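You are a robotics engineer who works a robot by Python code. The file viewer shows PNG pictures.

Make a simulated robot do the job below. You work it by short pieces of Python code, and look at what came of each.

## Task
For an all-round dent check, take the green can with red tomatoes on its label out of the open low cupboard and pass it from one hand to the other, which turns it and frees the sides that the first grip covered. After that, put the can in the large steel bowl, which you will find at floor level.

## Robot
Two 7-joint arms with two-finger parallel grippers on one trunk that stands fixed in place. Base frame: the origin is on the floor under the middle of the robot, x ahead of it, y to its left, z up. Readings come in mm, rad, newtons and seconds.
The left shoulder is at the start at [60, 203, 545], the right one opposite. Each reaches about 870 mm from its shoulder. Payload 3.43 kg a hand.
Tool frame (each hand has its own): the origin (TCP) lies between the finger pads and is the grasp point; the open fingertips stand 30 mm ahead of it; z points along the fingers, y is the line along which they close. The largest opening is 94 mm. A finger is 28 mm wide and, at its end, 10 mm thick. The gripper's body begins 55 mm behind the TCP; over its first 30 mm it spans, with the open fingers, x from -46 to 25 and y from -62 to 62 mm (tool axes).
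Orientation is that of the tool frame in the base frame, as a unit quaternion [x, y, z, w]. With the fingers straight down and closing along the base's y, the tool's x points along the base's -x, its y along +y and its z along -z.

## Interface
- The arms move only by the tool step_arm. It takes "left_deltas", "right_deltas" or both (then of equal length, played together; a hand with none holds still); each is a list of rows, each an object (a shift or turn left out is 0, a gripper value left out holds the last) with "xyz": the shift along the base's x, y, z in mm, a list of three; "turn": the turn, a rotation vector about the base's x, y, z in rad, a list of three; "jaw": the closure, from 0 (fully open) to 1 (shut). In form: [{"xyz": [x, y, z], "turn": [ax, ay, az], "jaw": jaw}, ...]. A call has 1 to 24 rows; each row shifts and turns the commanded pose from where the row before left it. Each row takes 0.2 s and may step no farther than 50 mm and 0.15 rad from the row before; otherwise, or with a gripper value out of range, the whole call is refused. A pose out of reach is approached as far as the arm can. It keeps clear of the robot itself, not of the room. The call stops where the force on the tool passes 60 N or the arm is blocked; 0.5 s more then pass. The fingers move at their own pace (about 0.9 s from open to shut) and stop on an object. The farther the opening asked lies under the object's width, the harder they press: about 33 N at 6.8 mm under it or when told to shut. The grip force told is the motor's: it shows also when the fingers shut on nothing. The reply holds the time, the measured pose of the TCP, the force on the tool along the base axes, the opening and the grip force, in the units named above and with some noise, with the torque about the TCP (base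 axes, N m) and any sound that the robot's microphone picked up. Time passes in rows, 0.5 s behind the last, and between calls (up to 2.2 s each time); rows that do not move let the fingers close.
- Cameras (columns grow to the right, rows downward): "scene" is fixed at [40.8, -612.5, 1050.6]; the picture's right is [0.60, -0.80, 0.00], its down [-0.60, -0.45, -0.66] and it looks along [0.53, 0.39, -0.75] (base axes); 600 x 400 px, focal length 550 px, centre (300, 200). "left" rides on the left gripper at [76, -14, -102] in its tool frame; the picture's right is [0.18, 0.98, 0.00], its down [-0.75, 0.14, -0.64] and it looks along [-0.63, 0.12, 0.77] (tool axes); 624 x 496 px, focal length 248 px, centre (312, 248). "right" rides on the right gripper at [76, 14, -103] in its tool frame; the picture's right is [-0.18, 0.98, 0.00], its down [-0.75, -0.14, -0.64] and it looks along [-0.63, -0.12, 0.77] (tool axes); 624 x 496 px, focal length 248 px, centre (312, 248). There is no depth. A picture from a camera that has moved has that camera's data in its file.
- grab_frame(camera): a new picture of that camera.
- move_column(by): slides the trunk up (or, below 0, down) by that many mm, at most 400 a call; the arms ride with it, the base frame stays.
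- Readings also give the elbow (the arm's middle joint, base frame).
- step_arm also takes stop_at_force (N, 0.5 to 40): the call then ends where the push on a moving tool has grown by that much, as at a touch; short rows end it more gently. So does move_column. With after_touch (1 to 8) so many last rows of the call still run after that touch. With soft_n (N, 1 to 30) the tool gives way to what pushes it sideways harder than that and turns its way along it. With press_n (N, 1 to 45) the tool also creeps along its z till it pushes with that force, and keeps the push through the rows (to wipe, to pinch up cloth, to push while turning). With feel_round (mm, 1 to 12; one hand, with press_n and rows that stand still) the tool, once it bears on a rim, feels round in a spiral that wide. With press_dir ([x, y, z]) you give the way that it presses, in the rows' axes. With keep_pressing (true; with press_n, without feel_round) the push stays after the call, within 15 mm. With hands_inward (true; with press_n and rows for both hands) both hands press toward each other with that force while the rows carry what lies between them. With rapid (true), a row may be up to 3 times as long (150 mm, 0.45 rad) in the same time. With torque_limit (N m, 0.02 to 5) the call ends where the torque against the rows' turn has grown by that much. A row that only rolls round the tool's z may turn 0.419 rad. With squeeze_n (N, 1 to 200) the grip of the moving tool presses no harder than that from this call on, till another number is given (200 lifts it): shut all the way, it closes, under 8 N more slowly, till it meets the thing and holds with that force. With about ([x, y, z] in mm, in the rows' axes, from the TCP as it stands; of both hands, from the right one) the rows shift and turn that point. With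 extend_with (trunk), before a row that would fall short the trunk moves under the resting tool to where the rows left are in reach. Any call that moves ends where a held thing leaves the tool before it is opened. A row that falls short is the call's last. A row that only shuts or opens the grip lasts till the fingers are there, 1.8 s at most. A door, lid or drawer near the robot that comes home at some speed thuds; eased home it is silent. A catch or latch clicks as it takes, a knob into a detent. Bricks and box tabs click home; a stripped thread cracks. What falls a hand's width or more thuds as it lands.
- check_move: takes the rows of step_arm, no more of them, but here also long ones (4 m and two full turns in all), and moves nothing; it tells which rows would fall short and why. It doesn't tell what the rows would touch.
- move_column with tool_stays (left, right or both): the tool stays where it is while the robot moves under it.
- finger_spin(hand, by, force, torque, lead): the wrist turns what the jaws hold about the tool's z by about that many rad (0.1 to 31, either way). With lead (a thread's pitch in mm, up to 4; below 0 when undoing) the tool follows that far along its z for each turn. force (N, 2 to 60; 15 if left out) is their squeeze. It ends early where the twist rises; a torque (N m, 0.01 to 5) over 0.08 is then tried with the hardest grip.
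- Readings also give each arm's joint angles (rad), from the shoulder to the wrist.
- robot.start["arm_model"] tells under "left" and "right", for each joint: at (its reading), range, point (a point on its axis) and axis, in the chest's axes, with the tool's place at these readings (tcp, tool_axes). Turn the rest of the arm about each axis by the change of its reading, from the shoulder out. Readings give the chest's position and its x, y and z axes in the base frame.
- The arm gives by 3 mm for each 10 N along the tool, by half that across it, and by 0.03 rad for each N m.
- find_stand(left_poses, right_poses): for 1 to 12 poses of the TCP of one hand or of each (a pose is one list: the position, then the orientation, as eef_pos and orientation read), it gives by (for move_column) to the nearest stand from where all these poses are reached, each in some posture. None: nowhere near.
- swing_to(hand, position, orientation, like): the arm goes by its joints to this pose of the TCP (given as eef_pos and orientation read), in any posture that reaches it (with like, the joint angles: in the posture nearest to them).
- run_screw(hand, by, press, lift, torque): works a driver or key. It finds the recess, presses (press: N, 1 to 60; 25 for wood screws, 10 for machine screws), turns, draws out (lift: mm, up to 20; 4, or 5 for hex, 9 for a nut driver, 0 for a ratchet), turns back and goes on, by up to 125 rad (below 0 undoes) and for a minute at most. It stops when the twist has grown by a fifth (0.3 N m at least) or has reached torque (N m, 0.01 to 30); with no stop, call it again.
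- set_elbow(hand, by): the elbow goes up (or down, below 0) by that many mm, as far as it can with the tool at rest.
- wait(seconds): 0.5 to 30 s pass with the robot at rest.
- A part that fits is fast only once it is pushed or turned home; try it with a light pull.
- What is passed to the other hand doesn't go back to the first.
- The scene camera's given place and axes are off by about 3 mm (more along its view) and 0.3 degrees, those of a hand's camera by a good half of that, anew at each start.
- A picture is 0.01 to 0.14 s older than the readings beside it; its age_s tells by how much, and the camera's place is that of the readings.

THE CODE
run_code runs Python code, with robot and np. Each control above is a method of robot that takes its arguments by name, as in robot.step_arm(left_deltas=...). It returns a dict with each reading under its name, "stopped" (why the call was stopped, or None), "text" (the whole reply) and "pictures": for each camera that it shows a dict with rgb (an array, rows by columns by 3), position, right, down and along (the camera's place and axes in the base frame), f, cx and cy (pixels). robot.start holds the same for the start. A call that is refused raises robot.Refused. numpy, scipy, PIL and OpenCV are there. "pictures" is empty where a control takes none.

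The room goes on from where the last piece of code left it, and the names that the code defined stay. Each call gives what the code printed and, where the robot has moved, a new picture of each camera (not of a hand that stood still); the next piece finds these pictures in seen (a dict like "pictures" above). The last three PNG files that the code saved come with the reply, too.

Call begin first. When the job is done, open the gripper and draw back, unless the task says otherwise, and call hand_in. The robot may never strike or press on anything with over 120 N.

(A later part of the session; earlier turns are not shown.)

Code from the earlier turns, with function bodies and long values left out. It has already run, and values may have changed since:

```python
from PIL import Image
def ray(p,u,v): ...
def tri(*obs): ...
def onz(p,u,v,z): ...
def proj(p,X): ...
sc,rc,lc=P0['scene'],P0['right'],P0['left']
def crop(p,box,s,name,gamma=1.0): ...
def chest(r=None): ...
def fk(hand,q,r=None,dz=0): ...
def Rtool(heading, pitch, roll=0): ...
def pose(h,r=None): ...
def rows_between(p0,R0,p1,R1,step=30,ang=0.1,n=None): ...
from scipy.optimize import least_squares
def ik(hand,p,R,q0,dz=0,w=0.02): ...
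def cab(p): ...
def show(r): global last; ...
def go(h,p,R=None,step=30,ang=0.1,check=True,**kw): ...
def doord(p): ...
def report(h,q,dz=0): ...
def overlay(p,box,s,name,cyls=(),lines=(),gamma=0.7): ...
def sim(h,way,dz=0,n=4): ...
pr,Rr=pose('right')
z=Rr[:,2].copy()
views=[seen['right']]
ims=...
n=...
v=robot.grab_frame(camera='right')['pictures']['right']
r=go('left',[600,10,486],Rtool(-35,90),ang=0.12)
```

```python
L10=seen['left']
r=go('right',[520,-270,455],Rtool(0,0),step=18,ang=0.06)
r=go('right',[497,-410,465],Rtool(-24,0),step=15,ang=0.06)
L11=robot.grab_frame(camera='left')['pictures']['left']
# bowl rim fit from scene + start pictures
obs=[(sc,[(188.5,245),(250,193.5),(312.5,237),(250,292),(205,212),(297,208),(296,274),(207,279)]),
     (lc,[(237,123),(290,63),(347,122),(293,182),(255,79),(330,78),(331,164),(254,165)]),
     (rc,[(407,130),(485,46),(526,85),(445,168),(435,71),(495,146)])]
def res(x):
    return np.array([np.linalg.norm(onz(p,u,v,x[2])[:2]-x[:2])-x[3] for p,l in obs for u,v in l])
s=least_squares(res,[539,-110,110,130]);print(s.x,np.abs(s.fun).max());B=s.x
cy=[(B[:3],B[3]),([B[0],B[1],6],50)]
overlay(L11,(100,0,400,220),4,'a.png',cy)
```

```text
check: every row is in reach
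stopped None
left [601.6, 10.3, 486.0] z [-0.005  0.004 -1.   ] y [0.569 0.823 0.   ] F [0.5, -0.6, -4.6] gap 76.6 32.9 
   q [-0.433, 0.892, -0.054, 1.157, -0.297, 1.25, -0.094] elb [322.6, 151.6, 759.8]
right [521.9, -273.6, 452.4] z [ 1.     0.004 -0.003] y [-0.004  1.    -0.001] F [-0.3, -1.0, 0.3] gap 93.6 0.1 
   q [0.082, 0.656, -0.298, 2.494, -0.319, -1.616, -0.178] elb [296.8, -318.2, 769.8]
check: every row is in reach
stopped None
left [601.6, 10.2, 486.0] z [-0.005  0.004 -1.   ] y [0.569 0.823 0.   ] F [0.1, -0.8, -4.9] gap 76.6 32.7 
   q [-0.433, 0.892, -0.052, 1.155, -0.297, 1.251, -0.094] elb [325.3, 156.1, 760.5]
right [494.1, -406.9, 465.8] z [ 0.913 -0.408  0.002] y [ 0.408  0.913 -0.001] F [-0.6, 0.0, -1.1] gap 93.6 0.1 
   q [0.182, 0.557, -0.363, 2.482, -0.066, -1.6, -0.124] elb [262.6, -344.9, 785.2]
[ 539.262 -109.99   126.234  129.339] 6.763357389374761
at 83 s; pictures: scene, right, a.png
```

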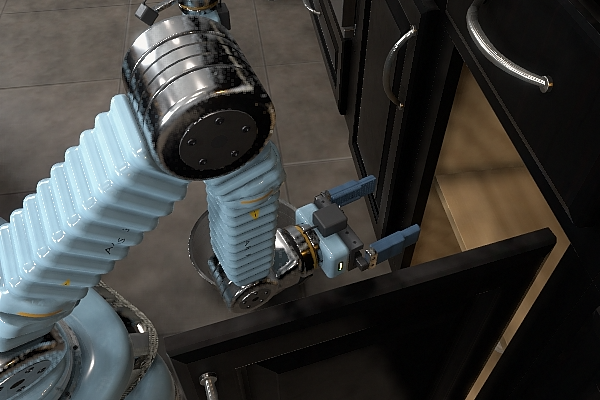

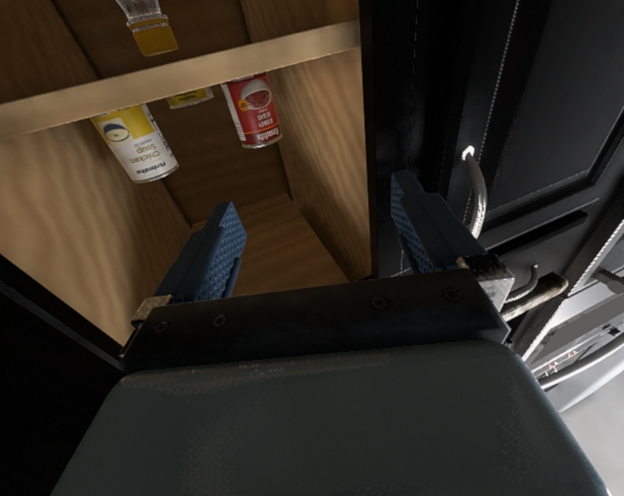

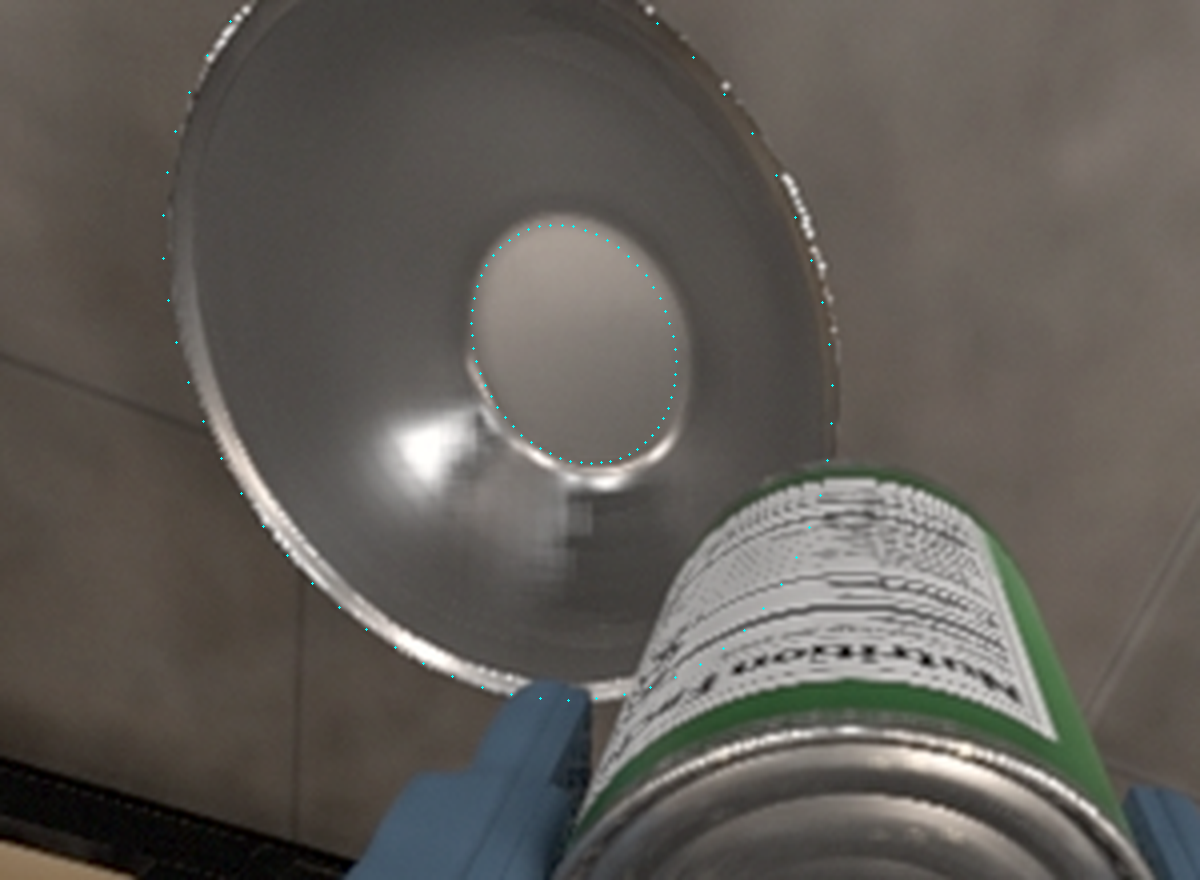

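```python
RP=Rtool(-35,90)
sim('left',[([540,-109,400],RP),([540,-109,98],RP)],n=3)
r=go('left',[540,-109,400],RP,step=18)
r=go('left',[540,-109,250],RP,step=18)
L12=robot.grab_frame(camera='left')['pictures']['left']
overlay(L12,(130,0,480,280),3,'a.png',[(B[:3],B[3]),([B[0],B[1],5],54)])
```

```text
0.000 [-0.49  0.93 -0.05  1.22 -0.3   1.17 -0.01] tcp [581. -30. 457.] cab [ 234. -316.  457.] hd 144 pit nan elb [325. 134. 756.] wr [582. -30. 662.] door 562
0.000 [-0.55  0.98 -0.05  1.26 -0.3   1.1   0.07] tcp [561. -69. 429.] cab [ 191. -303.  429.] hd 144 pit nan elb [323. 110. 748.] wr [561. -70. 634.] door 524
0.000 [-0.61  1.05 -0.05  1.27 -0.29  1.04  0.15] tcp [ 540. -109.  400.] cab [ 149. -290.  400.] hd -170 pit nan elb [322.  83. 736.] wr [ 540. -109.  605.] door 480
0.000 [-0.57  1.21 -0.07  1.28 -0.32  0.86  0.16] tcp [ 540. -109.  299.] cab [ 149. -290.  299.] hd 150 pit nan elb [344.  66. 686.] wr [ 540. -109.  504.] door 480
0.000 [-0.52  1.42 -0.09  1.18 -0.33  0.74  0.16] tcp [ 540. -109.  199.] cab [ 149. -290.  199.] hd -59 pit nan elb [361.  49. 615.] wr [ 540. -109.  404.] door 480
0.000 [-0.47  1.69 -0.1   0.95 -0.34  0.7   0.14] tcp [ 540. -109.   98.] cab [ 149. -290.   98.] hd -31 pit nan elb [364.  39. 524.] wr [ 540. -109.  303.] door 480
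check: every row is in reach
stopped None
left [540.0, -108.2, 398.5] z [-0.001 -0.002 -1.   ] y [ 0.579  0.815 -0.002] F [-0.7, -0.4, -3.7] gap 76.6 32.7 
   q [-0.604, 1.045, -0.044, 1.276, -0.295, 1.033, 0.141] elb [321.7, 85.5, 738.6]
right [494.2, -406.5, 465.9] z [ 0.913 -0.408  0.002] y [ 0.408  0.913 -0.001] F [0.5, -1.0, 1.1] gap 93.6 0.1 
   q [0.18, 0.557, -0.361, 2.482, -0.063, -1.6, -0.126] elb [262.6, -344.9, 785.2]
check: every row is in reach
stopped None
left [538.7, -109.0, 251.5] z [-0.001 -0.002 -1.   ] y [ 0.579  0.815 -0.002] F [0.2, 0.7, -3.6] gap 76.6 32.9 
   q [-0.548, 1.297, -0.077, 1.26, -0.325, 0.785, 0.159] elb [349.9, 60.2, 657.4]
right [494.1, -406.5, 465.9] z [ 0.913 -0.408  0.002] y [ 0.408  0.913 -0.001] F [0.4, -0.9, -0.2] gap 93.6 0.1 
   q [0.18, 0.557, -0.361, 2.484, -0.063, -1.6, -0.126] elb [262.6, -344.9, 785.2]
at 88 s; pictures: scene, left, a.png
```

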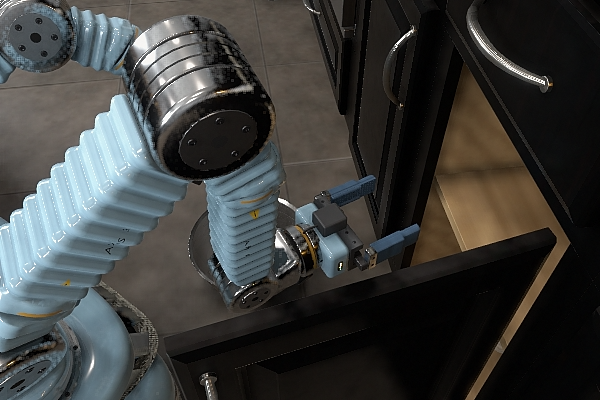

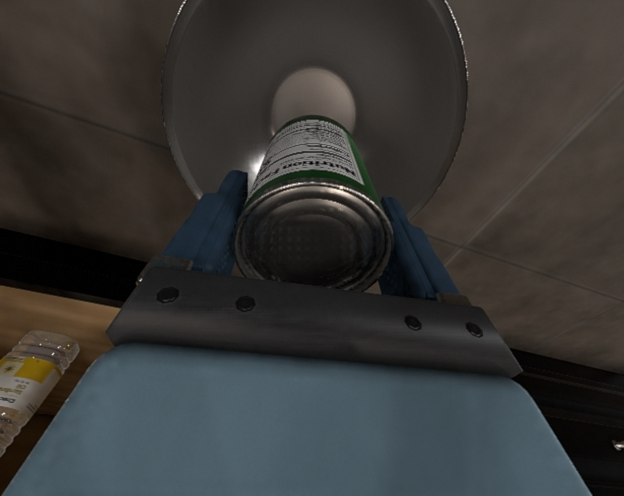

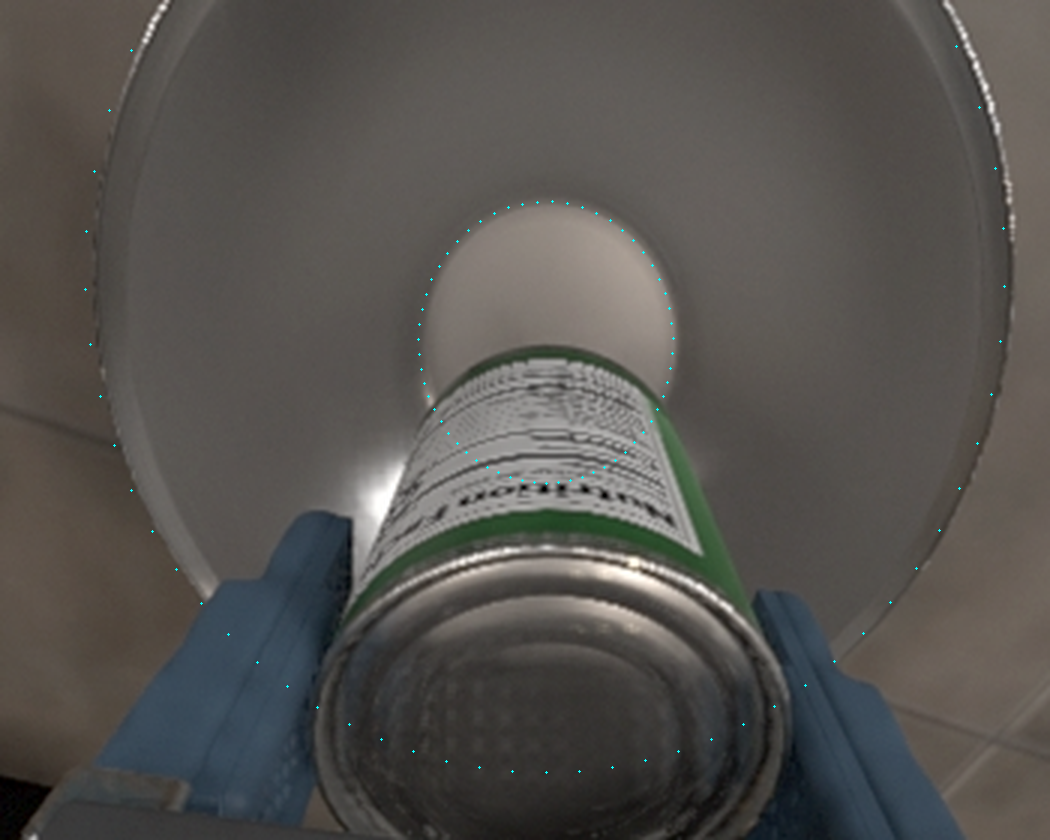

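```python
r=go('left',[539.5,-109,125],RP,step=10,stop_at_force=6)
if not r['stopped']:
    r=robot.step_arm(left_deltas=[{'xyz':[0,0,-1.7]}]*22,stop_at_force=4);show(r)
    w=robot.wait(seconds=0.6);show(w)
```

```text
check: every row is in reach
stopped None
left [540.3, -107.8, 126.5] z [ 0.004  0.005 -1.   ] y [0.571 0.821 0.006] F [0.3, 0.2, -4.3] gap 76.6 32.8 
   q [-0.487, 1.6, -0.101, 1.038, -0.337, 0.693, 0.155] elb [366.1, 39.4, 553.6]
right [494.1, -406.5, 465.8] z [ 0.914 -0.407  0.002] y [ 0.407  0.914 -0.002] F [0.1, 0.3, -0.7] gap 93.6 0.1 
   q [0.18, 0.557, -0.361, 2.484, -0.063, -1.6, -0.126] elb [262.6, -344.9, 785.2]
stopped stopped in row 18 (left hand): the force on the tool changed by as much as was asked; the commanded pose now lies on the row's line, as far along as the tool got
left [541.2, -107.9, 100.2] z [ 0.004  0.005 -1.   ] y [0.571 0.821 0.006] F [-0.3, 0.1, -2.9] gap 76.6 33.2 
   q [-0.469, 1.676, -0.103, 0.958, -0.339, 0.695, 0.143] elb [367.7, 37.1, 529.8]
right [494.2, -406.5, 465.8] z [ 0.912 -0.411  0.002] y [ 0.411  0.912 -0.001] F [-0.4, 0.0, 0.5] gap 93.6 0.1 
   q [0.18, 0.557, -0.361, 2.482, -0.063, -1.6, -0.126] elb [262.6, -344.9, 785.2]
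stopped None
left [541.2, -107.9, 100.2] z [ 0.004  0.005 -1.   ] y [0.571 0.821 0.006] F [-0.6, -0.5, -3.5] gap 76.6 33.1 
   q [-0.469, 1.676, -0.103, 0.958, -0.339, 0.695, 0.143] elb [367.7, 37.1, 529.8]
right [494.1, -406.5, 465.8] z [ 0.913 -0.408  0.002] y [ 0.408  0.913 -0.001] F [-0.4, -0.5, -0.6] gap 93.6 0.1 
   q [0.18, 0.557, -0.361, 2.482, -0.063, -1.6, -0.126] elb [262.6, -344.9, 785.2]
at 98 s; pictures: scene, left
```

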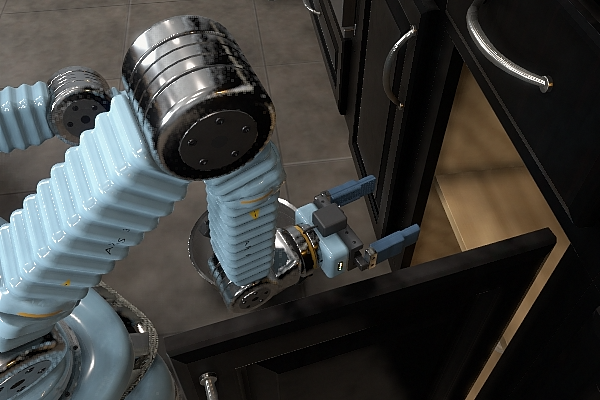

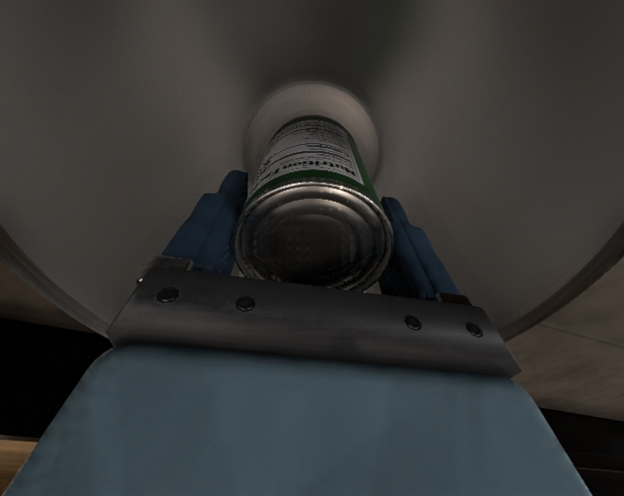

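```python
r=robot.step_arm(left_deltas=[{'xyz':[0,0,-0.6]}]*2+[{}]*4);show(r);print(r.get('left_mean force'))
```

```text
stopped None
left [541.3, -107.9, 100.2] z [ 0.004  0.005 -1.   ] y [0.571 0.821 0.006] F [-0.5, 0.9, -1.2] gap 76.6 32.4 
   q [-0.468, 1.676, -0.101, 0.955, -0.339, 0.696, 0.141] elb [362.8, 36.8, 529.3]
right [494.1, -406.5, 465.8] z [ 0.914 -0.407  0.002] y [ 0.407  0.914 -0.002] F [0.0, 0.8, 0.6] gap 93.6 0.0 
   q [0.18, 0.559, -0.361, 2.482, -0.063, -1.6, -0.126] elb [262.6, -344.9, 785.2]
[-0.18, 1.03, -1.36]
at 100 s; pictures: scene
```

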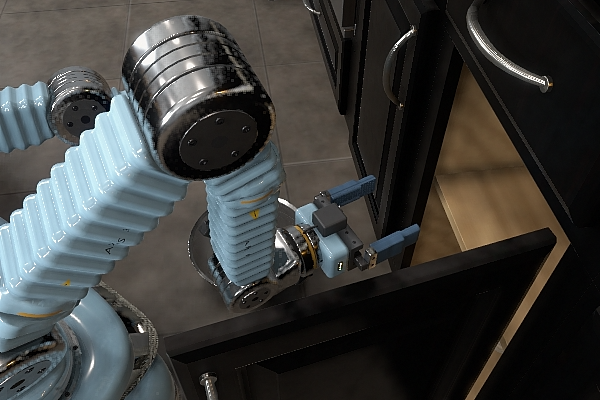

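```python
r=robot.step_arm(left_deltas=[{'jaw':0.0},{},{},{},{}]);show(r)
assert r['left_finger_gap']>90
r=robot.step_arm(left_deltas=[{'xyz':[0,0,7]}]*10,stop_at_force=5);show(r)
if not r['stopped']:
    r=go('left',[540,-100,330],RP,step=20)
print([l for l in r['text'].split('\n') if 'sound' in l or 'hear' in l])
```

```text
stopped None
left [541.6, -107.7, 98.5] z [ 0.002  0.006 -1.   ] y [0.571 0.821 0.006] F [-0.1, 0.1, 0.8] gap 94.0 0.1 
   q [-0.466, 1.681, -0.101, 0.948, -0.337, 0.702, 0.141] elb [362.4, 36.2, 528.5]
right [494.1, -406.5, 465.9] z [ 0.912 -0.411  0.002] y [ 0.411  0.912 -0.001] F [-2.1, 0.4, -0.3] gap 93.6 0.1 
   q [0.18, 0.559, -0.361, 2.482, -0.063, -1.6, -0.126] elb [262.6, -344.9, 785.2]
stopped None
left [542.2, -110.0, 169.8] z [ 0.004  0.005 -1.   ] y [0.571 0.821 0.006] F [-0.6, -0.2, -0.6] gap 94.0 0.0 
   q [-0.515, 1.491, -0.098, 1.131, -0.33, 0.716, 0.161] elb [360.1, 41.4, 593.5]
right [494.1, -406.5, 465.9] z [ 0.913 -0.408  0.002] y [ 0.408  0.913 -0.001] F [0.1, -0.5, -0.3] gap 93.6 0.0 
   q [0.18, 0.559, -0.361, 2.482, -0.063, -1.6, -0.126] elb [262.6, -344.9, 785.2]
check: every row is in reach
stopped None
left [538.1, -99.9, 328.5] z [ 0.004  0.005 -1.   ] y [0.571 0.821 0.006] F [-0.7, 0.5, -0.9] gap 94.0 0.0 
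   q [-0.579, 1.133, -0.075, 1.333, -0.305, 0.883, 0.152] elb [331.7, 74.6, 709.7]
right [494.1, -406.5, 465.8] z [ 0.913 -0.408  0.002] y [ 0.408  0.913 -0.001] F [0.1, 0.8, 0.2] gap 93.6 0.1 
   q [0.18, 0.559, -0.361, 2.482, -0.063, -1.6, -0.126] elb [264.1, -342.7, 782.9]
[]
at 107 s; pictures: scene, right, left
```

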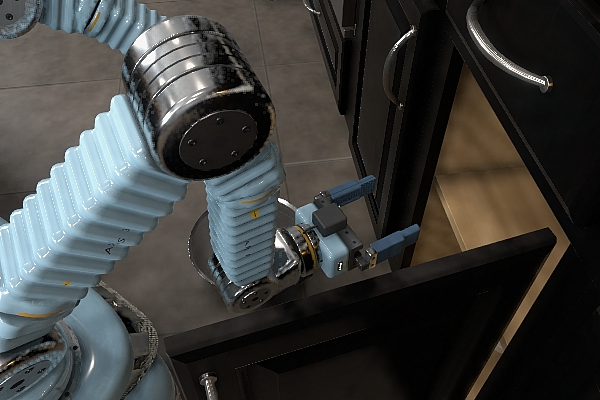

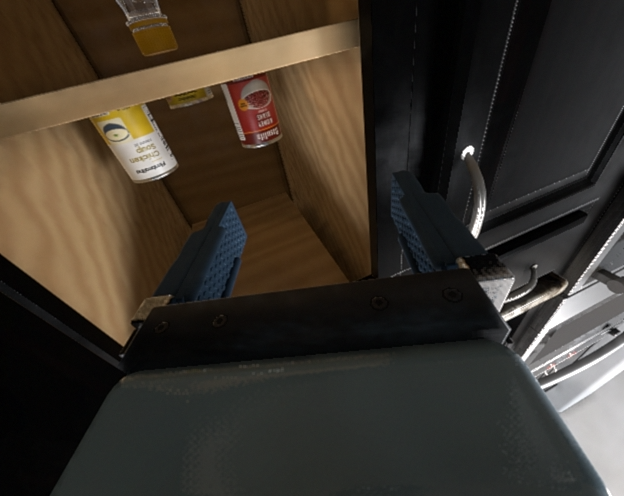

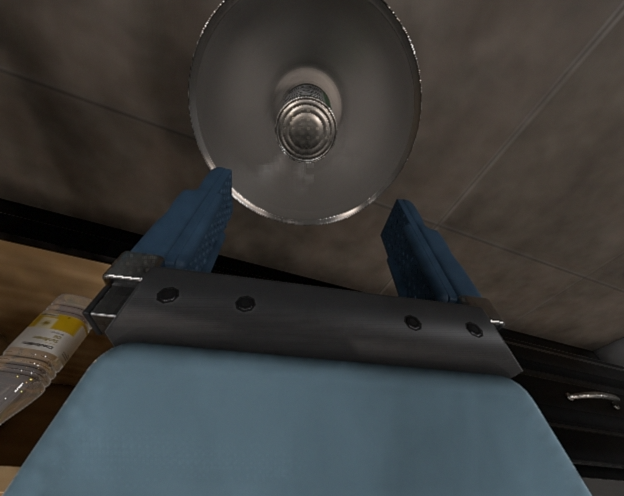

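```python
r=go('left',[480,40,500],RP,step=20)
w=robot.wait(seconds=2);show(w)
L13=robot.grab_frame(camera='left')['pictures']['left']
overlay(L13,(100,0,380,260),4,'a.png',[(B[:3],B[3]),([541,-108,114],37)])
```

```text
check: every row is in reach
stopped None
left [481.8, 41.8, 500.3] z [-0.001 -0.004 -1.   ] y [ 0.571  0.821 -0.004] F [-0.1, -0.6, -0.1] gap 94.0 0.1 
   q [-0.52, 0.531, -0.086, 1.756, -0.314, 1.031, 0.019] elb [240.5, 203.4, 838.4]
right [494.1, -406.5, 465.9] z [ 0.913 -0.408  0.002] y [ 0.408  0.913 -0.001] F [-0.4, 0.5, 0.6] gap 93.6 0.0 
   q [0.18, 0.559, -0.361, 2.482, -0.065, -1.6, -0.124] elb [264.1, -342.7, 782.9]
stopped None
left [482.0, 41.5, 500.0] z [-0.006 -0.005 -1.   ] y [ 0.571  0.821 -0.007] F [0.1, -0.5, -0.2] gap 94.0 0.0 
   q [-0.52, 0.534, -0.086, 1.752, -0.314, 1.035, 0.021] elb [238.1, 204.2, 838.0]
right [494.1, -406.4, 465.9] z [ 0.913 -0.408  0.002] y [ 0.408  0.913 -0.001] F [0.0, 1.0, -0.3] gap 93.6 0.1 
   q [0.18, 0.559, -0.361, 2.482, -0.065, -1.6, -0.124] elb [264.1, -342.7, 782.9]
at 111 s; pictures: scene, right, left, a.png
```

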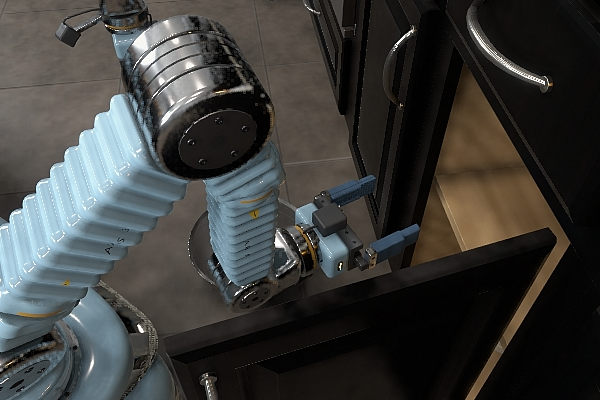

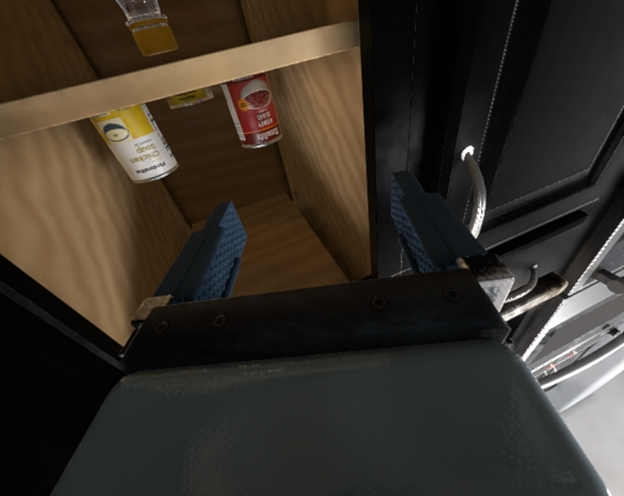

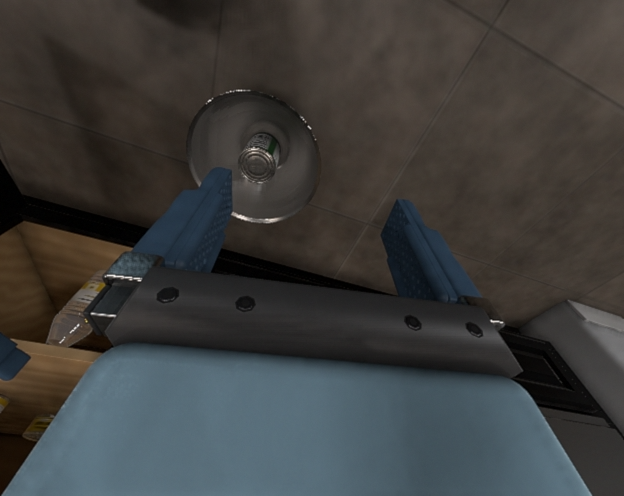

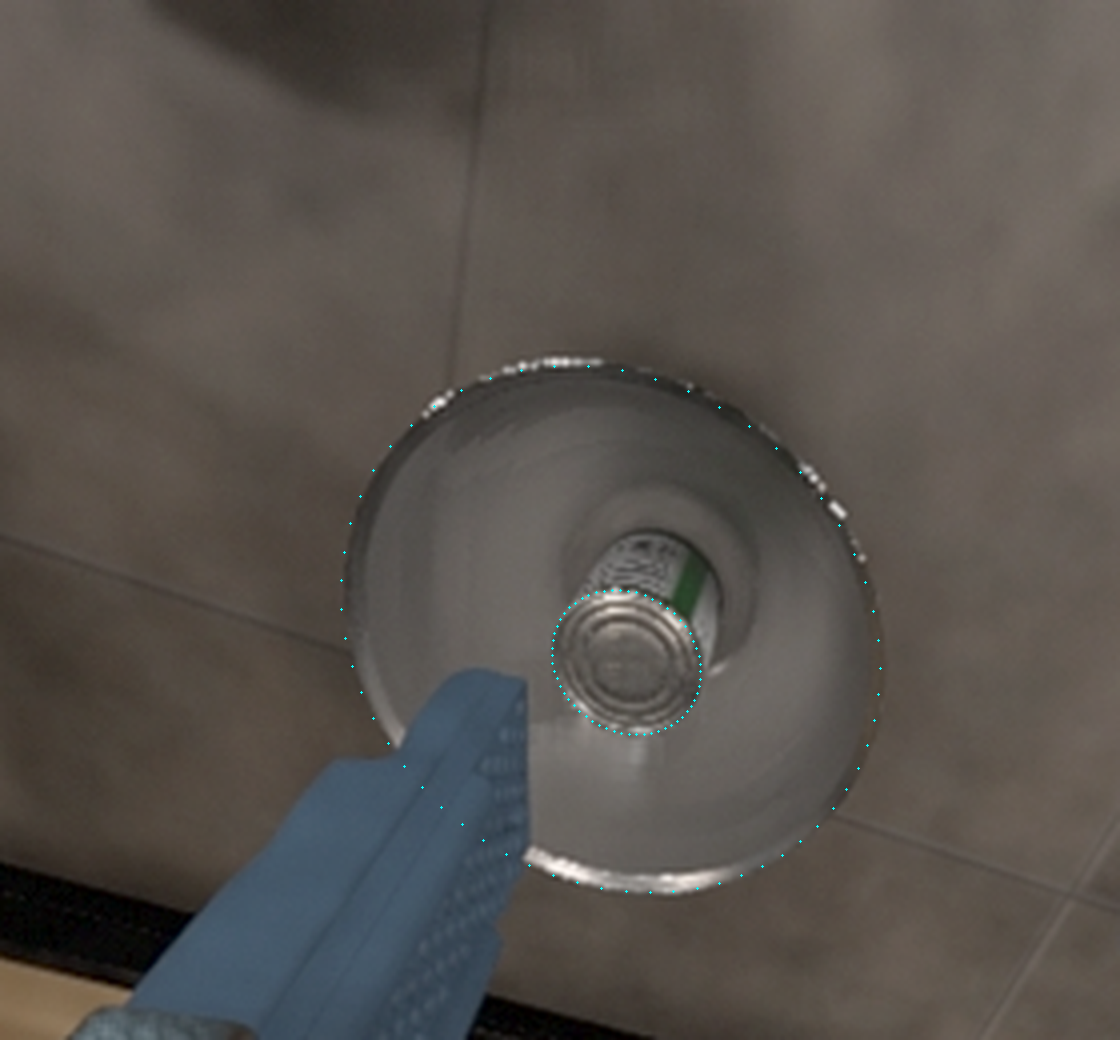

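Request:
hand_in()

```text
Handed in.
```

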